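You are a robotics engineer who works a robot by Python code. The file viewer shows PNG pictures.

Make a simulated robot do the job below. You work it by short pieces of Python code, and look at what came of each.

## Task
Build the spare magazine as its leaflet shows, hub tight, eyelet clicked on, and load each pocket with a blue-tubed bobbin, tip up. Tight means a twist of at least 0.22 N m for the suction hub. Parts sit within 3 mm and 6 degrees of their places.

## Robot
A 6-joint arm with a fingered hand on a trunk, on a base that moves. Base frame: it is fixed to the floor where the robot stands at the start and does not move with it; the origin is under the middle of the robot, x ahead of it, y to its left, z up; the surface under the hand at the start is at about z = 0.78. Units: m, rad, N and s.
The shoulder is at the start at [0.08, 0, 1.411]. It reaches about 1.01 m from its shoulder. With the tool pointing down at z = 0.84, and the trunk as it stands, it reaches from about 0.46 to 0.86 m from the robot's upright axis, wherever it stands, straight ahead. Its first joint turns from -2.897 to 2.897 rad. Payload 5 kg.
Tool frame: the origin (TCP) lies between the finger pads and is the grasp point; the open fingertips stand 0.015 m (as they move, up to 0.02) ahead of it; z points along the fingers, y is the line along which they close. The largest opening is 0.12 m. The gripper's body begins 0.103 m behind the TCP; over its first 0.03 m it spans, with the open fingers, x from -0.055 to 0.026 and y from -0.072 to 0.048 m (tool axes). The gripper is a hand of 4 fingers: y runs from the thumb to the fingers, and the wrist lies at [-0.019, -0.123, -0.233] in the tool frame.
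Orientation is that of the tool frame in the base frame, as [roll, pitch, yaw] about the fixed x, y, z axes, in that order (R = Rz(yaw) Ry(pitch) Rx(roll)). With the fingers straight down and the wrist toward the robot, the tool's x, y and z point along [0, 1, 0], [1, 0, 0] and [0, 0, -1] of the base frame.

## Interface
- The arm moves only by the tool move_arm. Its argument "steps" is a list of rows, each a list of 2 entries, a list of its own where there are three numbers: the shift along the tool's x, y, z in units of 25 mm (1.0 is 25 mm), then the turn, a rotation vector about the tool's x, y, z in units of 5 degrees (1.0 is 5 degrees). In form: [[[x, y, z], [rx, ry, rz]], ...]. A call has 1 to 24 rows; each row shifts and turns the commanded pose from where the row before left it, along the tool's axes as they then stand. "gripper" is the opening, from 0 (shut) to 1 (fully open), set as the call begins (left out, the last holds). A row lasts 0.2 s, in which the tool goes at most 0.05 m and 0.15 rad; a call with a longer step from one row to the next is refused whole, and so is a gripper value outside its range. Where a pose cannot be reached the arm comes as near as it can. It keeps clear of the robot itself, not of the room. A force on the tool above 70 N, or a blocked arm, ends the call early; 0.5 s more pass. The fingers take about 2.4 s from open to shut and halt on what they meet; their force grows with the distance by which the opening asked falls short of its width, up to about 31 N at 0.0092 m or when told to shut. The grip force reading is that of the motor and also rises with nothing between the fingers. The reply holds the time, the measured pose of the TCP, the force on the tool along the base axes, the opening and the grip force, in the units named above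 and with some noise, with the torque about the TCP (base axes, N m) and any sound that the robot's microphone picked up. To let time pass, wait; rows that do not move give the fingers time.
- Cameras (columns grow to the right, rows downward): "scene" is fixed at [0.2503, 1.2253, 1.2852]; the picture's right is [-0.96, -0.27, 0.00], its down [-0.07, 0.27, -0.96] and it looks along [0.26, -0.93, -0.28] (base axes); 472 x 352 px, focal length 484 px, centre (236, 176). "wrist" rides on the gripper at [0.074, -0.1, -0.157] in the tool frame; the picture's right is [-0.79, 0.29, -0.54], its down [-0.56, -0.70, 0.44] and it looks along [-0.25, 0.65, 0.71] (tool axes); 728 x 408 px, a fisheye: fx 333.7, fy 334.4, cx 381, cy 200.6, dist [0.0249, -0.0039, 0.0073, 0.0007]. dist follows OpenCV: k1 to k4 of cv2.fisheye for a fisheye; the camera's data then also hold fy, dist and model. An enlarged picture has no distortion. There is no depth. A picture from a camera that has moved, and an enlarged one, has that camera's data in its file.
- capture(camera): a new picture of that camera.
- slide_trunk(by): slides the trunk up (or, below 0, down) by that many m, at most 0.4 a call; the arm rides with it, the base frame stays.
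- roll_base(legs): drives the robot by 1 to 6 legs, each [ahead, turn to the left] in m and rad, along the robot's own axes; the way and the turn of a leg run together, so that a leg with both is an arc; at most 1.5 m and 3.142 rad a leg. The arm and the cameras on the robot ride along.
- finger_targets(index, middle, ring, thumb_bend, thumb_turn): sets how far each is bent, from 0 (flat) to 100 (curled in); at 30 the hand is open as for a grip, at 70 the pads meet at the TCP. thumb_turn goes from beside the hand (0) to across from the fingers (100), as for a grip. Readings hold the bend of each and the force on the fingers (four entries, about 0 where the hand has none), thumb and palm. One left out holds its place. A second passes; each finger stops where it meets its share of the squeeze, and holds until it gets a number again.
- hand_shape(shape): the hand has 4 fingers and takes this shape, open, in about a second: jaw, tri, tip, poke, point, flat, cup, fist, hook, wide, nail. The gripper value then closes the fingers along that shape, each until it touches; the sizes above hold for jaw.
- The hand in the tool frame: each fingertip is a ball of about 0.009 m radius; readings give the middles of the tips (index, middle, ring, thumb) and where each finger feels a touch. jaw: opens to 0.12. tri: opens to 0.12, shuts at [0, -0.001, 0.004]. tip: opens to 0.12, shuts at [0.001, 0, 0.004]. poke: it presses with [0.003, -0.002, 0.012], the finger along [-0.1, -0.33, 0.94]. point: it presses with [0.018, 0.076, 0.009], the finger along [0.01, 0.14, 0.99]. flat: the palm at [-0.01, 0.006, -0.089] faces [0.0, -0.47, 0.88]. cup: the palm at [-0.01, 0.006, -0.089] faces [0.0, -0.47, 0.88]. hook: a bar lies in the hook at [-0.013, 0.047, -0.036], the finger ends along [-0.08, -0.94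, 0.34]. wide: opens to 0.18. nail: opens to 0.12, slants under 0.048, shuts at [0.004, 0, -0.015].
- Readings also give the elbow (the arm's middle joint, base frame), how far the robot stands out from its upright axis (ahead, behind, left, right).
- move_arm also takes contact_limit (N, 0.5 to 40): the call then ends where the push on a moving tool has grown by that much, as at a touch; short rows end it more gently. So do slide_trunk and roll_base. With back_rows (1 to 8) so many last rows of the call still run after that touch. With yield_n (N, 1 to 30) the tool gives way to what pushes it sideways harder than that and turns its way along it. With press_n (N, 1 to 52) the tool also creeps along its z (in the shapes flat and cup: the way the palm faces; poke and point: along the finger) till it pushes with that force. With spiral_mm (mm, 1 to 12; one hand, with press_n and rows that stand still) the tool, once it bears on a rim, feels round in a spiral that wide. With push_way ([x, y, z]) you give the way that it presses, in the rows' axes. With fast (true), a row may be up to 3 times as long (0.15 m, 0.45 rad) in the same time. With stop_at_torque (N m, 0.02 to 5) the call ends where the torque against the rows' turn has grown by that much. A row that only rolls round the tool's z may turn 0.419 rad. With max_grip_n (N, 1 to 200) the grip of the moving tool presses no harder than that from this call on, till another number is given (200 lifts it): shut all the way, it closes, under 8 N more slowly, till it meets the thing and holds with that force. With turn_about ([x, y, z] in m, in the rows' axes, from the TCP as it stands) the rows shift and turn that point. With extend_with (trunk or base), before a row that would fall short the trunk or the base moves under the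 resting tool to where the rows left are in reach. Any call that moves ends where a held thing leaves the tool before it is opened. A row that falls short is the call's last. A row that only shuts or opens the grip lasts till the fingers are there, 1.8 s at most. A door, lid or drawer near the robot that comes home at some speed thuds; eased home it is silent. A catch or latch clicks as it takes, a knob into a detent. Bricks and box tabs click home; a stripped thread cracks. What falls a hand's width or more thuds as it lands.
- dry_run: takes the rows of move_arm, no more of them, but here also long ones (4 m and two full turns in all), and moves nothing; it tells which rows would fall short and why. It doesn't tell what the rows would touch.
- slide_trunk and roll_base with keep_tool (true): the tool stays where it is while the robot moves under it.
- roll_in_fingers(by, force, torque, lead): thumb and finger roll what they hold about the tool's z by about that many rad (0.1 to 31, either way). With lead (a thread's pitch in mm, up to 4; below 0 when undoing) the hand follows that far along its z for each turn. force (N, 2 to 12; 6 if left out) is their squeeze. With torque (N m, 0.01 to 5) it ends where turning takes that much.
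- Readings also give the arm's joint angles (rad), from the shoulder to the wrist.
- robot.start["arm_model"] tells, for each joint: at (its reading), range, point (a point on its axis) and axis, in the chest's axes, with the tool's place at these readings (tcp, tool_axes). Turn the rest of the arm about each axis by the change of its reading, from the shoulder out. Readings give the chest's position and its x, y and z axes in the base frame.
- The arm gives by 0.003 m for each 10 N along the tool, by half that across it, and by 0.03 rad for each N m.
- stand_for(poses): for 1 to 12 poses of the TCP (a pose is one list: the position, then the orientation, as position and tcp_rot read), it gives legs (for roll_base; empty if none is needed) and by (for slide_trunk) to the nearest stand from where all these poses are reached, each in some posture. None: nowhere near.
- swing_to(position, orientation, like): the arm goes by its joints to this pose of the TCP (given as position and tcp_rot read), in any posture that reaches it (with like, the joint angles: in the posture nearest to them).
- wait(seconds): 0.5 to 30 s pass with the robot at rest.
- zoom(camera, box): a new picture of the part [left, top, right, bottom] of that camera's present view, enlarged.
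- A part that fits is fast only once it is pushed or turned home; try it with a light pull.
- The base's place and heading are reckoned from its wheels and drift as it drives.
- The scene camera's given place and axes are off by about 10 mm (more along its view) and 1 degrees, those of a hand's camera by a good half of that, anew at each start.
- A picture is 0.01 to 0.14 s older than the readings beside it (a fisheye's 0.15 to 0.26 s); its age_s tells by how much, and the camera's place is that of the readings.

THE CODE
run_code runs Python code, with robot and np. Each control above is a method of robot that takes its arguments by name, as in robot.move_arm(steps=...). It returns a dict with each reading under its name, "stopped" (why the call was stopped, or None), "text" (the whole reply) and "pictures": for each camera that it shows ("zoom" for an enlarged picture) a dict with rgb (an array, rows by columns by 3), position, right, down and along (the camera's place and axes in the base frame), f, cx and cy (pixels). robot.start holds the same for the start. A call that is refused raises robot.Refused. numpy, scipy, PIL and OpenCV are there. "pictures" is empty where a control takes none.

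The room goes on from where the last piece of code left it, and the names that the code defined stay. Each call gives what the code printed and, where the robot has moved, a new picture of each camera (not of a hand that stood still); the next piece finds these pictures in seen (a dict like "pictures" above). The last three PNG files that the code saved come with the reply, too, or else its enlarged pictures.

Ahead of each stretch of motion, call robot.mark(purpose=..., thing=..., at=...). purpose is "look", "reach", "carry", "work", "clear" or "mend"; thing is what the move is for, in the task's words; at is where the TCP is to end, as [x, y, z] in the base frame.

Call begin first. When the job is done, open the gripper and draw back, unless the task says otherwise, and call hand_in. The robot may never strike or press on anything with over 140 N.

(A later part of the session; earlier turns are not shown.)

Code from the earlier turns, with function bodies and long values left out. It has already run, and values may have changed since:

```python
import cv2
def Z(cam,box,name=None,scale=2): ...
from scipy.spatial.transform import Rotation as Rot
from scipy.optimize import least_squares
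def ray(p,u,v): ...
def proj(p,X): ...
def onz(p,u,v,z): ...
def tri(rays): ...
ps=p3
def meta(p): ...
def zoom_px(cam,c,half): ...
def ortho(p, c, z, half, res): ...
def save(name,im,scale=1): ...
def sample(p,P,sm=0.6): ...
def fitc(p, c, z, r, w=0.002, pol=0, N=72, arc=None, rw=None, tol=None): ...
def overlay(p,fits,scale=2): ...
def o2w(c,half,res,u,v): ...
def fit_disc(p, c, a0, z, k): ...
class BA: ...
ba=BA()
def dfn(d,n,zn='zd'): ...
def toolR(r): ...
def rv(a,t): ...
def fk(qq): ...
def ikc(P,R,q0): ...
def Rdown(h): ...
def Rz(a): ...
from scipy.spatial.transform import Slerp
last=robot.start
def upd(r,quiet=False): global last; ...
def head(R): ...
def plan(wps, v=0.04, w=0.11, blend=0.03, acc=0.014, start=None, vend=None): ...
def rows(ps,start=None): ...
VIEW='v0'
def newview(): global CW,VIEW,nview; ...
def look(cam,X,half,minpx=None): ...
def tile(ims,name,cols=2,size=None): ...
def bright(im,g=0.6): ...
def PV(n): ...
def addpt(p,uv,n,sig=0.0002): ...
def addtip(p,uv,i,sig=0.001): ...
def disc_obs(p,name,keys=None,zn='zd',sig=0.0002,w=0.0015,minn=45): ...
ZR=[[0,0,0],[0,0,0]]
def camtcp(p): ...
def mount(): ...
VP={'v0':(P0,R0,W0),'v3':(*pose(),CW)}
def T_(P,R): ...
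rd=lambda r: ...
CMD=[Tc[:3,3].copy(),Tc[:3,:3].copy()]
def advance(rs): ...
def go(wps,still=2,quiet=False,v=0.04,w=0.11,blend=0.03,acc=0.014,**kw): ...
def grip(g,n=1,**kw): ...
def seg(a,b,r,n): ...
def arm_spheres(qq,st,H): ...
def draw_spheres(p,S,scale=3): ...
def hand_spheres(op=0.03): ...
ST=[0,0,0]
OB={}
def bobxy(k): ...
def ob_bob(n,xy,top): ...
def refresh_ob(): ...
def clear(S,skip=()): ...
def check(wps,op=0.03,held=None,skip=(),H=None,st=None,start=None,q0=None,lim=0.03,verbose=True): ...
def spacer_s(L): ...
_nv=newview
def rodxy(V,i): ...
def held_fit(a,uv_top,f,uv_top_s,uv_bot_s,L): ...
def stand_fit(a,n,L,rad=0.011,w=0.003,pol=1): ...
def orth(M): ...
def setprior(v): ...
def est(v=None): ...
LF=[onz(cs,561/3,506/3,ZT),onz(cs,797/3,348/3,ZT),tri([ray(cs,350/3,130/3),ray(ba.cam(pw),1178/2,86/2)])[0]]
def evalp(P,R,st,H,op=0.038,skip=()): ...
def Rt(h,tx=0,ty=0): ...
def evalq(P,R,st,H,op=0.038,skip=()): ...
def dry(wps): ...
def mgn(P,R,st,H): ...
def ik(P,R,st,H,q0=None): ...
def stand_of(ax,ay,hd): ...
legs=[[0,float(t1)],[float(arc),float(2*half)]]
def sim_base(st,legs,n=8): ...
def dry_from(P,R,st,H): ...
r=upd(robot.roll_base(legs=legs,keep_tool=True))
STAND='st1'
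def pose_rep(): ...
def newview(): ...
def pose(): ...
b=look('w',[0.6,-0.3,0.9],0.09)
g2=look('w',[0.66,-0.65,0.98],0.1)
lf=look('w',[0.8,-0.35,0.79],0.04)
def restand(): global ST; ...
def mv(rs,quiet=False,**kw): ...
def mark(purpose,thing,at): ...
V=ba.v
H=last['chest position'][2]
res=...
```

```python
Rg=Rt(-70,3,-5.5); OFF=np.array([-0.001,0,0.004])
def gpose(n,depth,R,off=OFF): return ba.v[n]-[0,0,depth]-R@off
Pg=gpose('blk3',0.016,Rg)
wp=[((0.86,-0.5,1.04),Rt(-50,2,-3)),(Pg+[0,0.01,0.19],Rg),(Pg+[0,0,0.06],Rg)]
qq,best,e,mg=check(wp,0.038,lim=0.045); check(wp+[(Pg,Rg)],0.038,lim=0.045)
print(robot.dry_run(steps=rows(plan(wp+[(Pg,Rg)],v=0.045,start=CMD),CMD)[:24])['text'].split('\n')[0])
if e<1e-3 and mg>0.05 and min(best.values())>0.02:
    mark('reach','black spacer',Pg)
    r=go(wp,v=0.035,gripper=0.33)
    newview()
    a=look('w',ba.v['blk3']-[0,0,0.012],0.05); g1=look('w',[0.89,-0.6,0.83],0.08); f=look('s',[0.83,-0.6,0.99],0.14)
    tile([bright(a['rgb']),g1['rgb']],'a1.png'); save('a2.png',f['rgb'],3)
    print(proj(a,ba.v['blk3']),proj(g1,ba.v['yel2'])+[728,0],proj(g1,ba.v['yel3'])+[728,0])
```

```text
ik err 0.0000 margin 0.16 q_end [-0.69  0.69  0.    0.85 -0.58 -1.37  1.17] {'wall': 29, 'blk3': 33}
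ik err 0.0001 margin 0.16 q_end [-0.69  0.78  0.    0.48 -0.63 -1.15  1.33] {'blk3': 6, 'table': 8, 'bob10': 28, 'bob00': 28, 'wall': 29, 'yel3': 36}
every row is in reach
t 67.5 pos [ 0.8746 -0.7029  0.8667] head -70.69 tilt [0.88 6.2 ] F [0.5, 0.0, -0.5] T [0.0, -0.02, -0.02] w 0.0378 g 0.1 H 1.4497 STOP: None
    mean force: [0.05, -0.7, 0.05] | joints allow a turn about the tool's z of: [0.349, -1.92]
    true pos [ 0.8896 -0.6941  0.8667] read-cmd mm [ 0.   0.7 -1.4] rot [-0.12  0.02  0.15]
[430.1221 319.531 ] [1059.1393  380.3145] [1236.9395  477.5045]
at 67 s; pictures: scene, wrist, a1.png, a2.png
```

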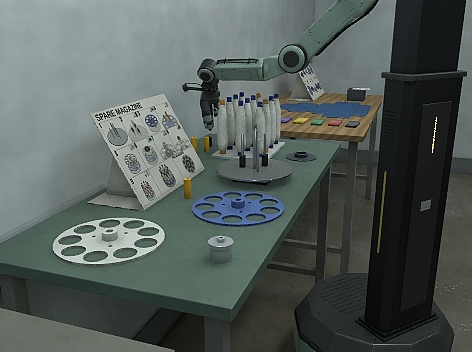

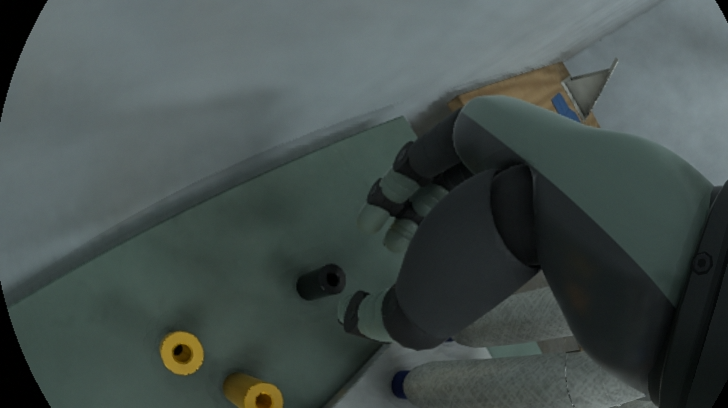

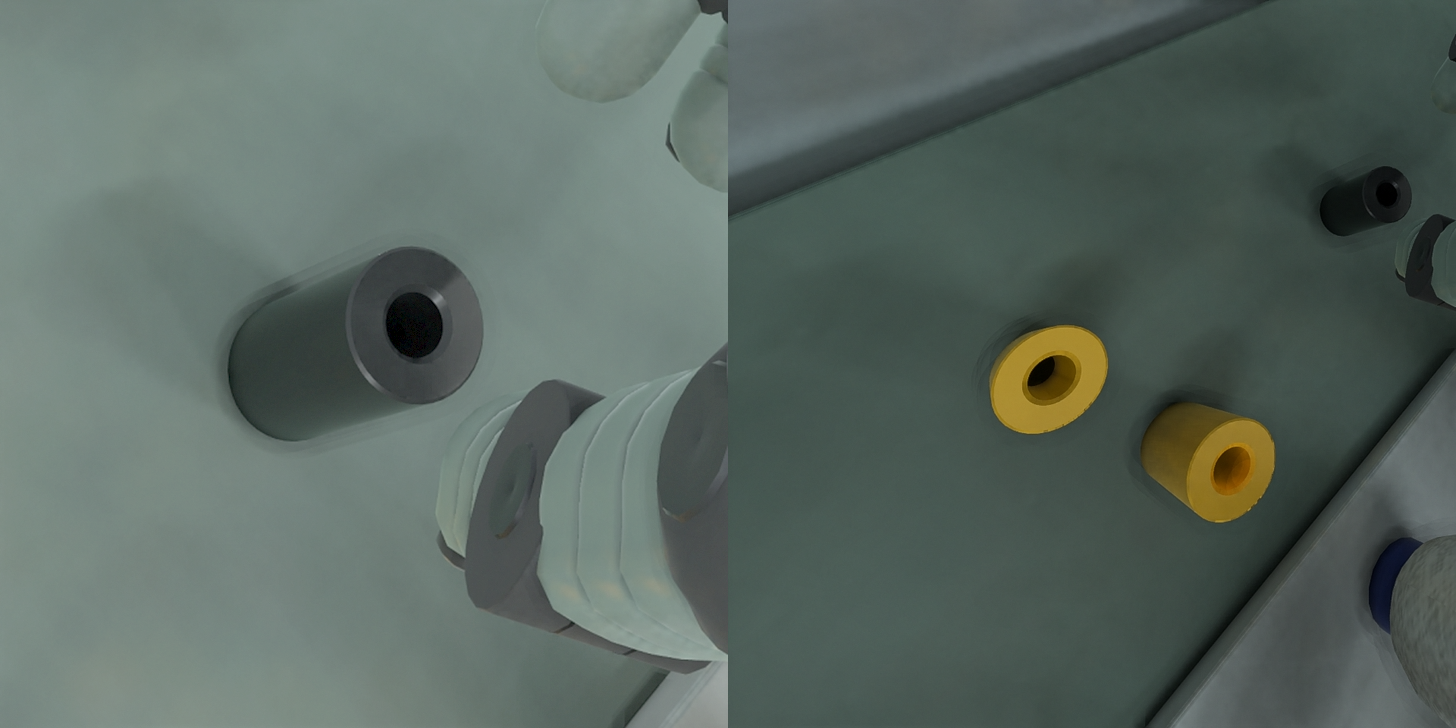

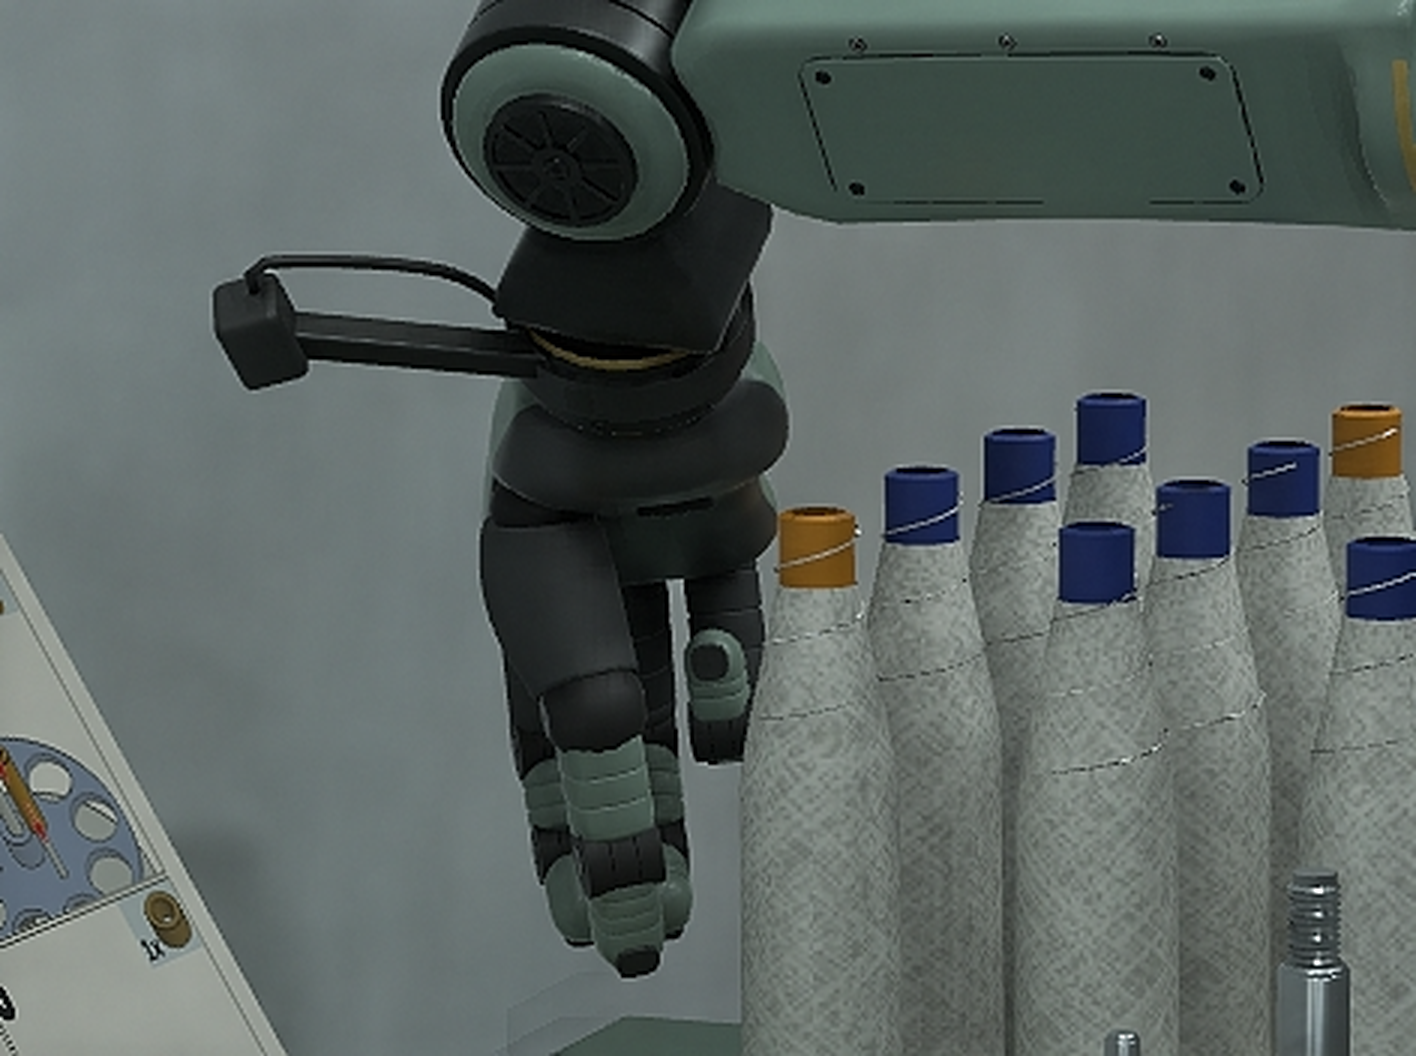

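```python
addpt(a,(414.5,325),'blk3',0.00015); addpt(g1,(1051-728,378),'yel2',0.0002); addpt(g1,(1231-728,469),'yel3',0.0002)
for n,L in(('blk1',0.04),('blk2',0.04),('blk3',0.04),('yel1',0.06),('yel2',0.06),('yel3',0.06)):
    ba.obs.append(dict(t='fn',fn=lambda V,n=n,L=L:(V[n][2]-V['zt'][0]-L+0.0004)/4e-4,name='L'+n))
ba.solve(3); a=ba.cam(a); fb,fh=stand_fit(a,'blk3',0.04); ba.add_c(fb,lambda V,n='blk3':(V[n][:2],V['zt'][0]+0.0003,V['rsp'][0]),0.0002,'blk3bot')
ba.solve(3); ba.show(STAND,'blk3','yel1','yel2','yel3','zt'); restand(); print('est-cmd',(est()[0]-CMD[0])*1000)
P,R=est(); hs=hand_spheres(0.038); hs[:,:3]=hs[:,:3]@R.T+P
S=np.vstack([hs,arm_spheres(np.array(last['joint angles']),ST,last['chest position'][2])])
save('a1.png',draw_spheres(ba.cam(f),S))
Pg=gpose('blk3',0.015,Rg); check([(Pg,Rg)],0.038,lim=0.045)
```

```text
chi2 124.6 nobs 255 worst [('postw', 3.3), ('postbase', 3.1), ('rodbase', 2.4), ('blk1top', 2.1), ('rodAs', 1.8), ('rodB_wv11', 1.8)]
bottom [ 0.888  -0.6939] 0.01104 top [ 0.8882 -0.6936] 0.01099 model [ 0.8883 -0.6933  0.8208]
chi2 126.4 nobs 256 worst [('postw', 3.3), ('postbase', 3.1), ('rodbase', 2.4), ('blk1top', 2.1), ('rodAs', 1.8), ('thumb_w', 1.8)]
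st1 [ 0.0068 -0.0013  0.0108] +- [0.0008 0.001  0.0012]
blk3 [ 0.8883 -0.6937  0.8204] +- [0.0006 0.0007 0.0009]
yel1 [ 0.7499 -0.0657  0.8407] +- [0.0005 0.0005 0.0009]
yel2 [ 0.9173 -0.5849  0.8408] +- [0.0006 0.0006 0.0009]
yel3 [ 0.8699 -0.5997  0.8408] +- [0.0006 0.0006 0.0009]
zt [0.7812] +- [0.0009]
stand [ 0.1743 -0.4752 -0.7856]
est-cmd [-1.4505 -1.0548 -0.8971]
ik err 0.0001 margin 0.45 q_end [-0.69  0.78  0.    0.49 -0.63 -1.15  1.33] {'blk3': 6, 'table': 9, 'bob00': 28, 'bob10': 29, 'wall': 29, 'yel3': 35}
at 67 s; pictures: a1.png
```

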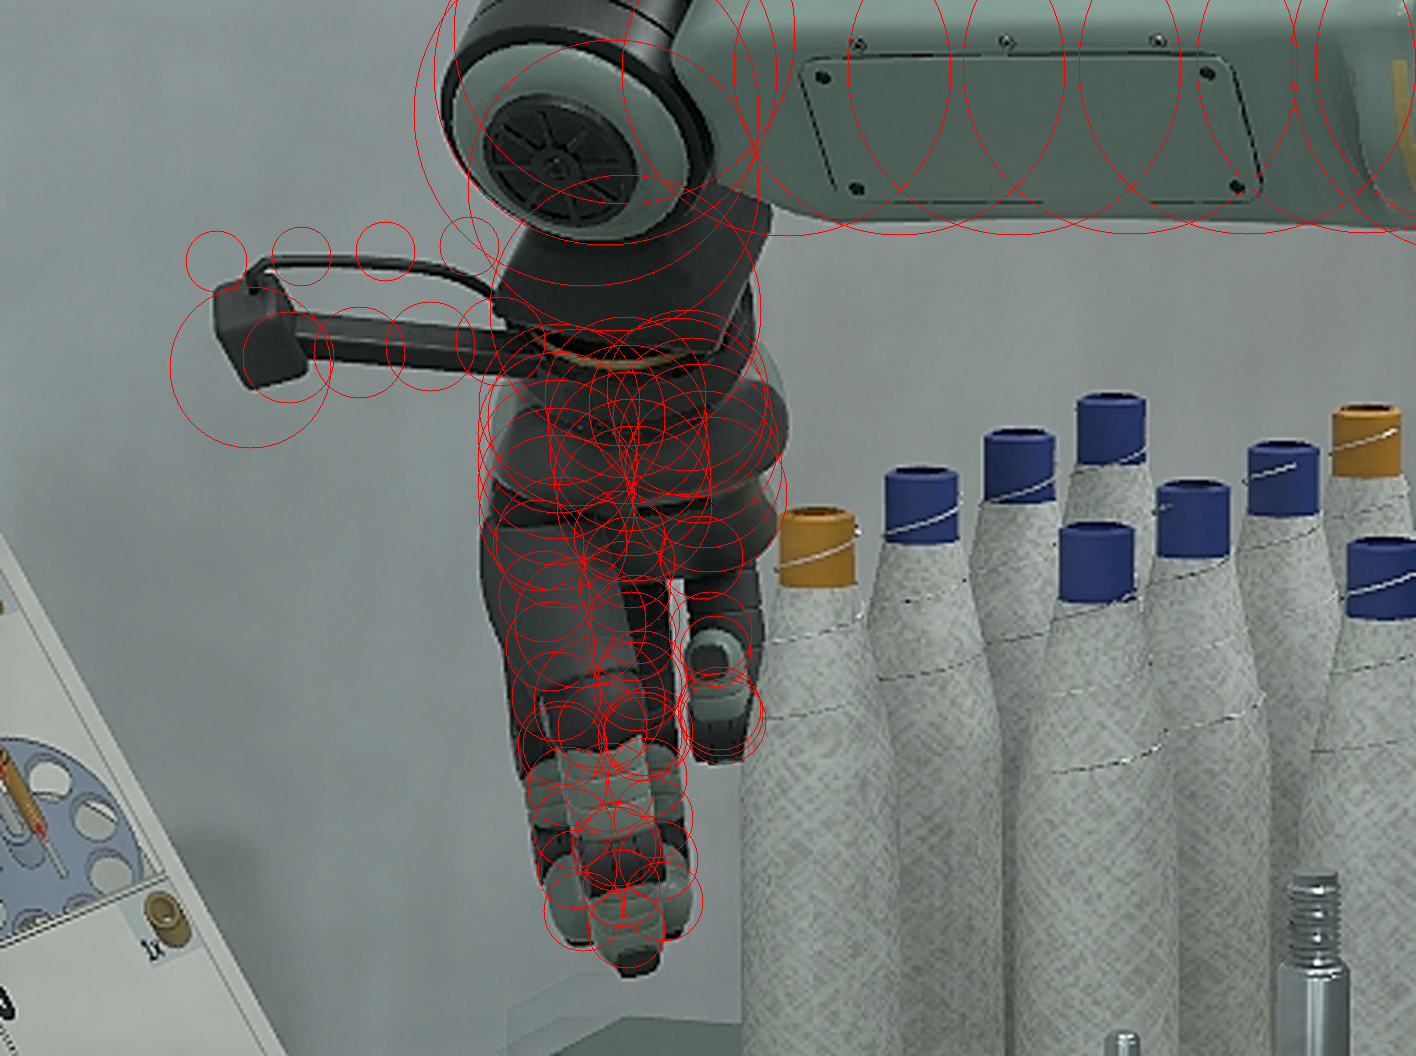

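```python
CMD[0]=CMD[0]+0.5*(est()[0]-CMD[0])
r=go([(Pg+[0,0,0.03],Rg),(Pg,Rg)],v=0.018,acc=0.007)
newview()
def centre_check(n,L,pol=1):
    a=look('w',ba.v[n]-[0,0,0.015],0.04); fb,fh=stand_fit(a,n,L,pol=pol)
    P,R=est(); c=np.r_[(fb['c']+fh['c'])/2,ba.v[n][2]]; zc=(P+R@[0,0,0.004])[2]
    rel=R.T@(np.r_[c[:2],zc]-P); print('axis in tool',(rel*1000).round(1),'contact below top',round((c[2]-zc)*1000,1),'est-cmd',((P-CMD[0])*1000).round(1))
    return a,fb,fh,rel
a,fb,fh,rel=centre_check('blk3',0.04)
f=look('s',[0.83,-0.6,0.97],0.14)
tile([bright(overlay(a,[fb,fh],1)),cv2.resize(f['rgb'],None,fx=1.54,fy=1.54)],'a1.png')
```

```text
t 69.3 pos [ 0.8754 -0.7011  0.8094] head -70.69 tilt [0.88 6.2 ] F [-0.3, 1.0, -0.8] T [0.02, 0.02, 0.02] w 0.0378 g 0.0 H 1.4497 STOP: None
    mean force: [0.2, 0.32, 0.19] | joints allow a turn about the tool's z of: [0.0, -1.745]
    true pos [ 0.8897 -0.6929  0.8094] read-cmd mm [0.1 0.5 0.1] rot [-0.12  0.02  0.08]
bottom [ 0.8875 -0.6933] 0.01099 top [ 0.8878 -0.6927] 0.0109 model [ 0.8883 -0.6937  0.8204]
axis in tool [-0.7 -1.3  4.1] contact below top 15.8 est-cmd [-0.4 -0.6 -0.7]
at 69 s; pictures: scene, wrist, a1.png
```

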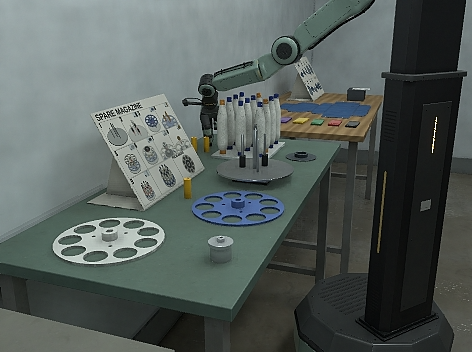

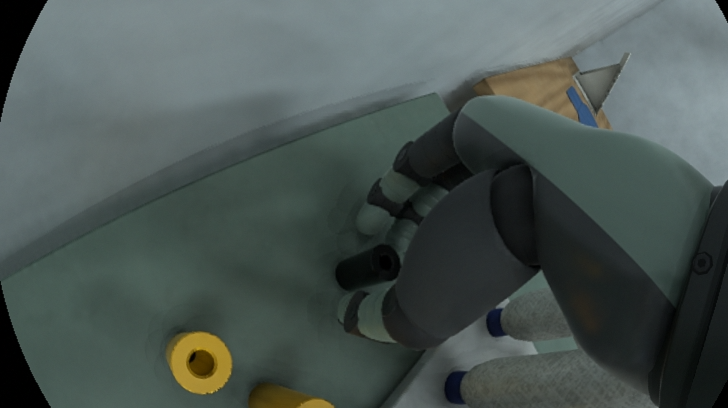

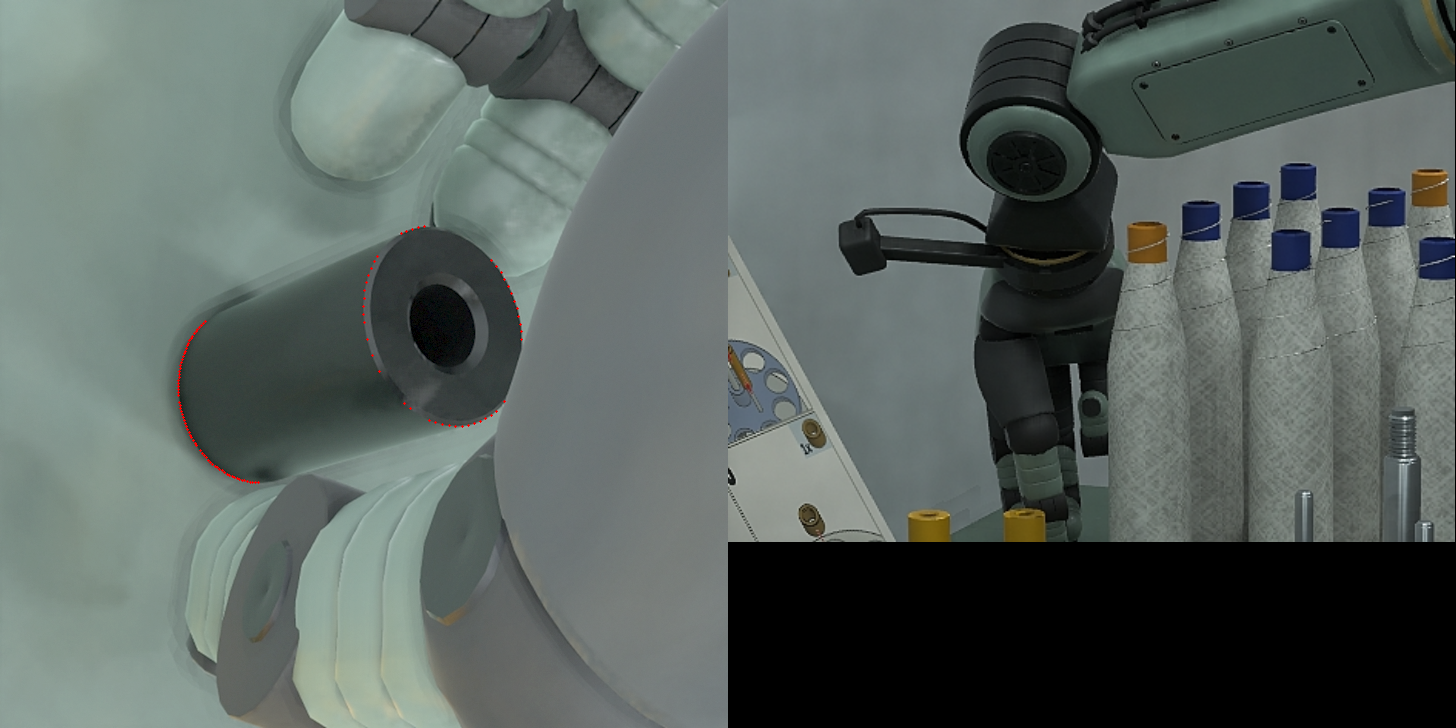

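```python
r=grip(0.0,6,max_grip_n=7.5); print(r['fingertips'])
del OB['blk3']
tl=(3,-5.5); RB=Rt(70,*tl); rB=ba.v['rodB']
def over(xy,zbot,R,hb): return np.r_[xy[:2],zbot]-R@hb
HB=OFF+Rg.T@np.array([0,0,-0.0245])
hB=over(rB,rB[2]+0.010,RB,HB)
wp=[(CMD[0]+[0,0.005,0.13],None),((0.85,-0.52,1.02),Rt(-45,*tl)),((0.72,-0.36,1.02),Rt(20,*tl)),(np.r_[hB[:2]+[0.03,0.02],1.01],Rt(65,*tl)),(np.r_[hB[:2],0.995],RB),(hB,RB)]
check(wp,0.013,spacer_s(0.04),lim=0.04)
for h in(60,70,80): 
    RR=Rt(h,*tl); print(h); check([(over(rB,0.86,RR,HB),RR)],0.035,start=(over(rB,0.94,RR,HB),RR),q0=ik(hB,RR,ST,1.45)[0])
```

```text
t 71.7 pos [ 0.8757 -0.7011  0.8096] head -70.69 tilt [0.88 6.2 ] F [-0.2, 0.0, -0.5] T [-0.01, 0.03, 0.0] w 0.0126 g 7.5 H 1.4497 STOP: None
    mean force: [0.07, 0.08, 0.13] | touch: [[0.0069, 0.0102, 0.0052], [-0.0059, 0.0092, 0.0054], -, [0.0001, -0.01, 0.0031]] | joints allow a turn about the tool's z of: [0.0, -1.745]
    true pos [ 0.89   -0.6928  0.8096] read-cmd mm [0.4 0.5 0.3] rot [-0.12  0.02  0.08]
[[0.0117, 0.014, 0.0047], [-0.0112, 0.0145, 0.0052], [-0.0334, -0.0054, -0.0766], [0.0009, -0.0181, 0.003]]
ik err 0.0001 margin 0.24 q_end [-1.28  0.03  0.    2.15  0.32 -1.66 -0.64] {'table': 10, 'rodB': 10, 'post': 17, 'wall': 29, 'bob00': 34, 'bob10': 35}
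60
ik err 0.0001 margin 0.40 q_end [-1.33 -0.07  0.    2.02  0.21 -1.38 -0.51] {'post': 5, 'rodB': 11}
70
ik err 0.0001 margin 0.37 q_end [-1.28 -0.05  0.    1.99  0.32 -1.43 -0.72] {'post': 9, 'rodB': 11, 'rodC': 27}
80
ik err 0.0001 margin 0.31 q_end [-1.25 -0.01  0.    1.95  0.42 -1.5  -0.9 ] {'post': 7, 'rodB': 11, 'rodC': 23}
at 72 s; pictures: scene, wrist
```

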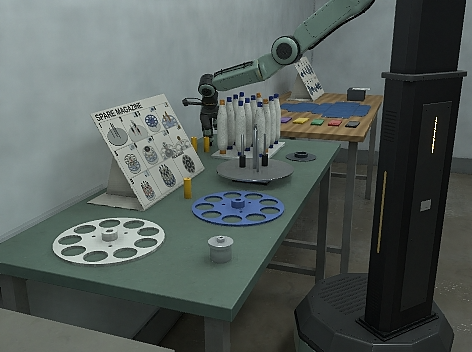

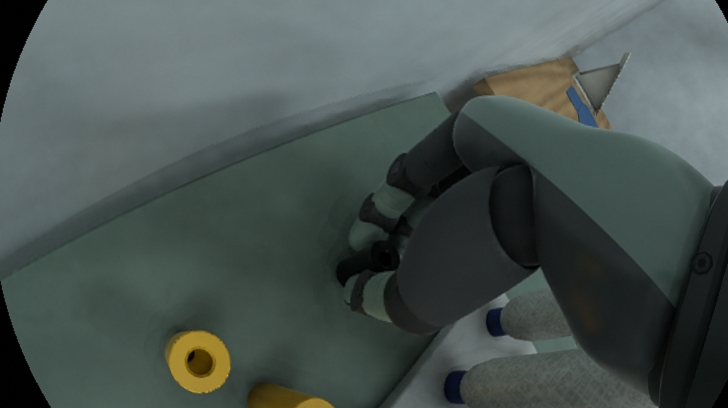

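```python
def mkpath(wps,v,w,blend,start):
    P0_,R0_=start; Ps=[np.array(P0_)]+[np.array(p,float) for p,_ in wps]; Rs=[R0_]
    for _,R in wps: Rs.append(Rs[-1] if R is None else R)
    rot=Rot.from_matrix(Rs); L=[max(np.linalg.norm(Ps[i+1]-Ps[i]),(rot[i+1]*rot[i].inv()).magnitude()*v/w,1e-6) for i in range(len(wps))]
    S=np.r_[0,np.cumsum(L)]; sl=Slerp(S,rot); Ps=np.array(Ps)
    lin=lambda s:np.array([np.interp(s,S,Ps[:,k]) for k in range(3)])
    def at(s):
        s=min(s,S[-1])
        for i in range(1,len(S)-1):
            b=min(blend,L[i-1]*(0.5 if i>1 else 0.7),L[i]*(0.5 if i<len(S)-2 else 0.7))
            if abs(s-S[i])<b:
                t=(s-S[i]+b)/(2*b); return (1-t)**2*lin(S[i]-b)+2*t*(1-t)*Ps[i]+t*t*lin(S[i]+b),sl(s).as_matrix()
        return lin(s),sl(s).as_matrix()
    return at,S
def ramp(T,v,acc):
    n=1
    while True:
        k=np.arange(n); sp=np.minimum(v,np.minimum(acc*(k+0.7),acc*(n-0.5-k)))
        if sp.sum()>=T: return np.cumsum(sp)*T/sp.sum()
        n+=1
def go(wps,still=2,quiet=False,v=0.045,w=0.135,blend=0.035,acc=0.015,**kw):
    at,S=mkpath(wps,v,w,blend,(CMD[0].copy(),CMD[1].copy())); T=S[-1]; s0=0
    while True:
        ss=ramp(T-s0,v,acc)
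        if len(ss)+still<=24: s1=T; st_=still
        elif len(ss)<=24: s1=T; st_=0
        else:
            c=[s for s in S[1:-1] if s>s0+1e-6 and len(ramp(s-s0,v,acc))<=24]
            ok=[s for s in c if len(ramp(T-s,v,acc))+still<=24]
            s1=ok[0] if ok else (c[-1] if c else s0+(T-s0)/2); st_=0; ss=ramp(s1-s0,v,acc)
        r=mv(rows([at(s0+s) for s in ss],(CMD[0].copy(),CMD[1].copy()))+[ZR]*st_,quiet or s1<T,**kw)
        if r['stopped']: print('STOPPED',r['stopped']); return r
        if s1>=T: break
        s0=s1
    if st_<still: r=upd(robot.wait(seconds=0.5),True)
    return r
RB=Rt(72,*tl); hB=over(rB,rB[2]+0.010,RB,HB); wp[-2]=(np.r_[hB[:2],0.995],RB); wp[-1]=(hB,RB)
mark('carry','black spacer',over(rB,0.86,RB,HB))
r=go(wp); print(r['fingertips'])
newview()
def rod_views(n):
    X=ba.v[n]
    a=look('w',X+[0,0,0.025],0.05); b=look('w',ba.v['post']*[1,1,0]+[0,0,0.92],0.085); f=look('s',X+[0,0,0.028],0.06)
    tile([bright(a['rgb'],0.7),bright(b['rgb'],0.8)],'a1.png'); save('a3.png',bright(f['rgb'],0.8),3)
    for k in('post','rodA','rodB','rodC'): print(k,proj(a,ba.v[k]).round(),(proj(b,ba.v[k])+[728,0]).round(),(proj(f,ba.v[k])*3).round())
    return a,b,f
a,b,f=rod_views('rodB')
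```

```text
t 78.5 pos [ 0.5689 -0.2665  0.9658] head 71.22 tilt [-4.66 -4.41] F [0.0, -0.4, -0.9] T [-0.02, 0.02, 0.01] w 0.0131 g 8.2 H 1.4497 STOP: None
    mean force: [0.39, -0.08, -0.22] | touch: [[0.0071, 0.0098, 0.0048], [-0.0063, 0.0089, 0.0055], -, [0.0013, -0.0097, 0.0039]] | joints allow a turn about the tool's z of: [1.92, -0.698]
    true pos [ 0.5785 -0.2616  0.9658] read-cmd mm [-0.8  0.  -0.9] rot [-0.06 -0.17 -0.01]
[[0.0117, 0.014, 0.0047], [-0.012, 0.0137, 0.0055], [-0.0333, -0.005, -0.0779], [0.0009, -0.0181, 0.003]]
post [514. 645.] [1226.  380.] [660. 423.]
rodA [567. 714.] [1258.  422.] [435. 608.]
rodB [281. 370.] [1083.  212.] [709. 678.]
rodC [165. 930.] [1012.  555.] [830. 591.]
at 79 s; pictures: scene, wrist, a1.png, a3.png
```

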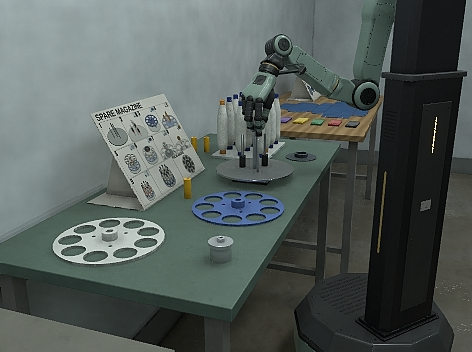

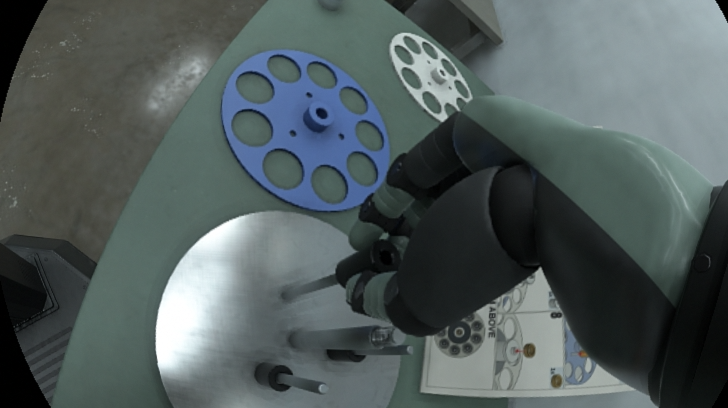

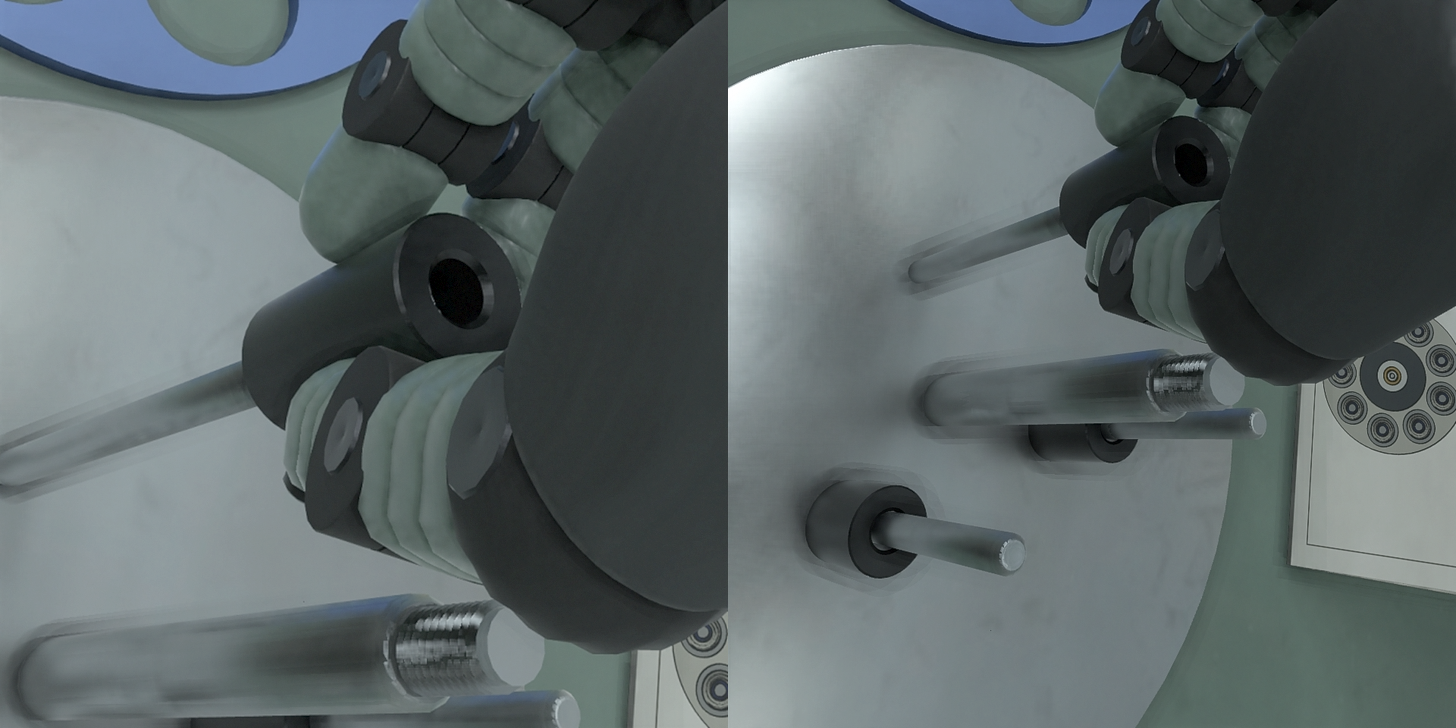

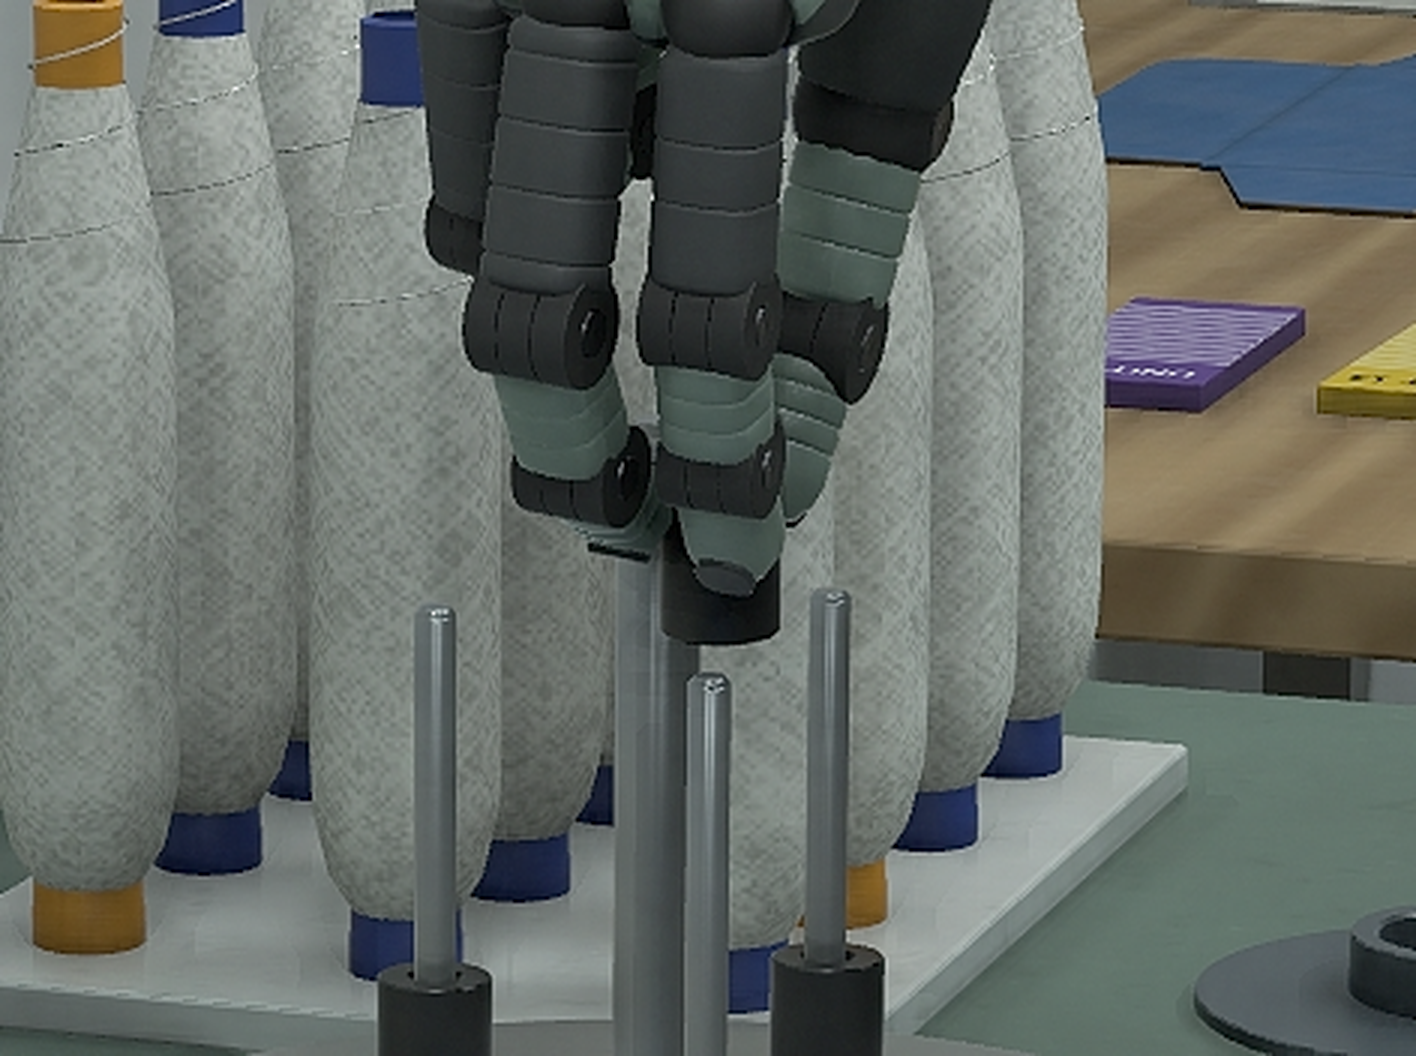

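```python
addpt(a,(517,645),'post',0.00015); addpt(b,(1258.5-728,424),'rodA'); addpt(b,(1012-728,555),'rodC')
d=look('w',np.r_[ba.v['blue'][:2],0.787],0.13); fs=disc_obs(d,'blue',w=0.003); print(len(fs)); ba.solve(3); ba.show(STAND,VIEW); restand()
def held_fit2(a,uv_top,f,uv_bot_s,L,guess,arc=(-80,10),pol=1):
    a=ba.cam(a); f=ba.cam(f); bot=np.array(guess)
    for it in range(2):
        az=np.degrees(np.arctan2(*(a['position']-bot)[1::-1]))
        fb=fitc(a,bot,bot[2]+0.0003,0.011,pol=pol,arc=(az+arc[0],az+arc[1]),w=0.004 if it==0 else 0.001,rw=0.0001)
        c=least_squares(lambda c:np.linalg.norm(np.array([onz(a,*uv,fb['z'])[:2] for uv in fb['uv']])-c,axis=1)-0.011,fb['c'],x_scale=0.001).x
        bot,e=tri([ray(a,*proj(a,np.r_[c,fb['z']])),ray(f,*uv_bot_s)]); bot=bot-[0,0,0.0002]
    top=onz(a,*uv_top,bot[2]+L-0.0002)
    print('bot',bot,e,'r',round(fb['r'],5),'top-bot mm',((top-bot)*1000).round(1))
    return top,bot,fb
P,R=est(); top,bot,fb=held_fit2(a,(458,291),f,(720.5/3,634/3),0.04,P+R@HB)
HB=R.T@(bot-P); dl=ba.v['rodB']-bot; err=P-CMD[0]; print('HB',HB,'left',dl*1000,'err',err*1000)
save('a1.png',bright(overlay(a,[fb],1)))
```

```text
12
chi2 134.4 nobs 271 worst [('postw', 3.4), ('postbase', 3.1), ('rodbase', 2.3), ('blk1top', 2.1), ('rodAs', 1.9), ('blk1_wv3', 1.8)]
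st1 [ 0.0063 -0.0017  0.0114] +- [0.0005 0.0007 0.0008]
v15 [-0.0002  0.0002  0.0011  0.0018 -0.0009  0.0012] +- [0.0004 0.0004 0.0003 0.0006 0.0007 0.0008]
stand [ 0.174  -0.4757 -0.785 ]
bot [ 0.579  -0.2628  0.9365] [np.float64(0.4), np.float64(0.4)] r 0.0104 top-bot mm [-0.3  2.2 39.8]
HB [0.0018 0.0009 0.0285] left [ 1.4954  0.6241 -8.1209] err [-1.0472 -0.3277 -1.6911]
at 79 s; pictures: a1.png
```

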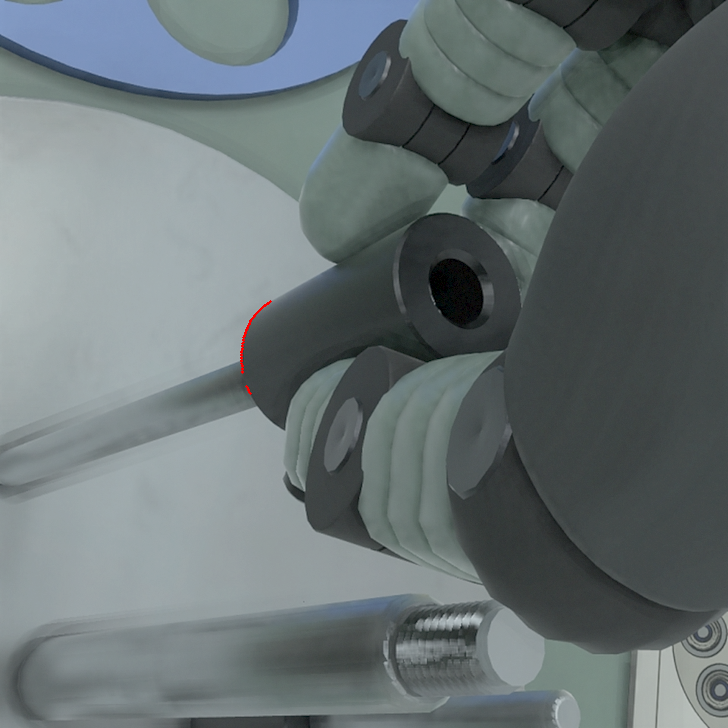

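```python
top,bot,fb=held_fit2(a,(458,291),f,(720.5/3,634/3),0.04,bot,arc=(-70,40))
def righted(top,bot,target,keep=0.5):
    # commanded pose that puts the held part upright with its lower end at target
    P,R=est(); hb=R.T@(bot-P); ax=(top-bot)/np.linalg.norm(top-bot); c=np.cross(ax,[0,0,1]); Q=Rot.from_rotvec(c/max(np.linalg.norm(c),1e-9)*np.arcsin(np.linalg.norm(c))).as_matrix()
    err=P-CMD[0]; Rn=Q@CMD[1]; Pn=np.array(target)-(Q@R)@hb-keep*err
    print('tilt deg',np.degrees(np.arcsin(np.linalg.norm(c))).round(2),'shift',((Pn-CMD[0])*1000).round(1),'err',(err*1000).round(1)); return Pn,Rn,hb
Pn,Rn,HB=righted(top,bot,ba.v['rodB']+[0,0,0.004])
r=go([(Pn,Rn)],v=0.004,w=0.025,acc=0.002)
newview(); P,R=est(); dl=ba.v['rodB']-(P+R@HB); print('left',dl*1000,'err',(P-CMD[0])*1000)
a,b,f=rod_views('rodB')
```

```text
bot [ 0.579  -0.2627  0.9365] [np.float64(0.4), np.float64(0.4)] r 0.01075 top-bot mm [-0.3  2.  39.8]
tilt deg 2.95 shift [ 1.2 -1.1 -5. ] err [-1.  -0.3 -1.7]
t 79.8 pos [ 0.572  -0.2668  0.9628] head 71.26 tilt [-1.74 -4.13] F [0.0, 0.4, -1.2] T [0.03, -0.01, 0.03] w 0.0131 g 7.3 H 1.4497 STOP: None
    mean force: [0.06, -0.34, 0.01] | touch: [[0.0071, 0.0098, 0.0051], [-0.0067, 0.0087, 0.0043], -, [-0.0008, -0.0102, 0.0023]] | joints allow a turn about the tool's z of: [1.92, -0.698]
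    true pos [ 0.5813 -0.262   0.9628] read-cmd mm [0.8 0.8 1.1] rot [-0.05 -0.3   0.02]
left [-1.3427 -0.5985 -5.9867] err [0.7397 0.4652 1.1402]
post [526. 638.] [1226.  375.] [660. 422.]
rodA [580. 723.] [1258.  426.] [435. 608.]
rodB [283. 380.] [1079.  219.] [709. 678.]
rodC [179. 945.] [1016.  560.] [830. 592.]
at 80 s; pictures: scene, wrist, a1.png, a3.png
```

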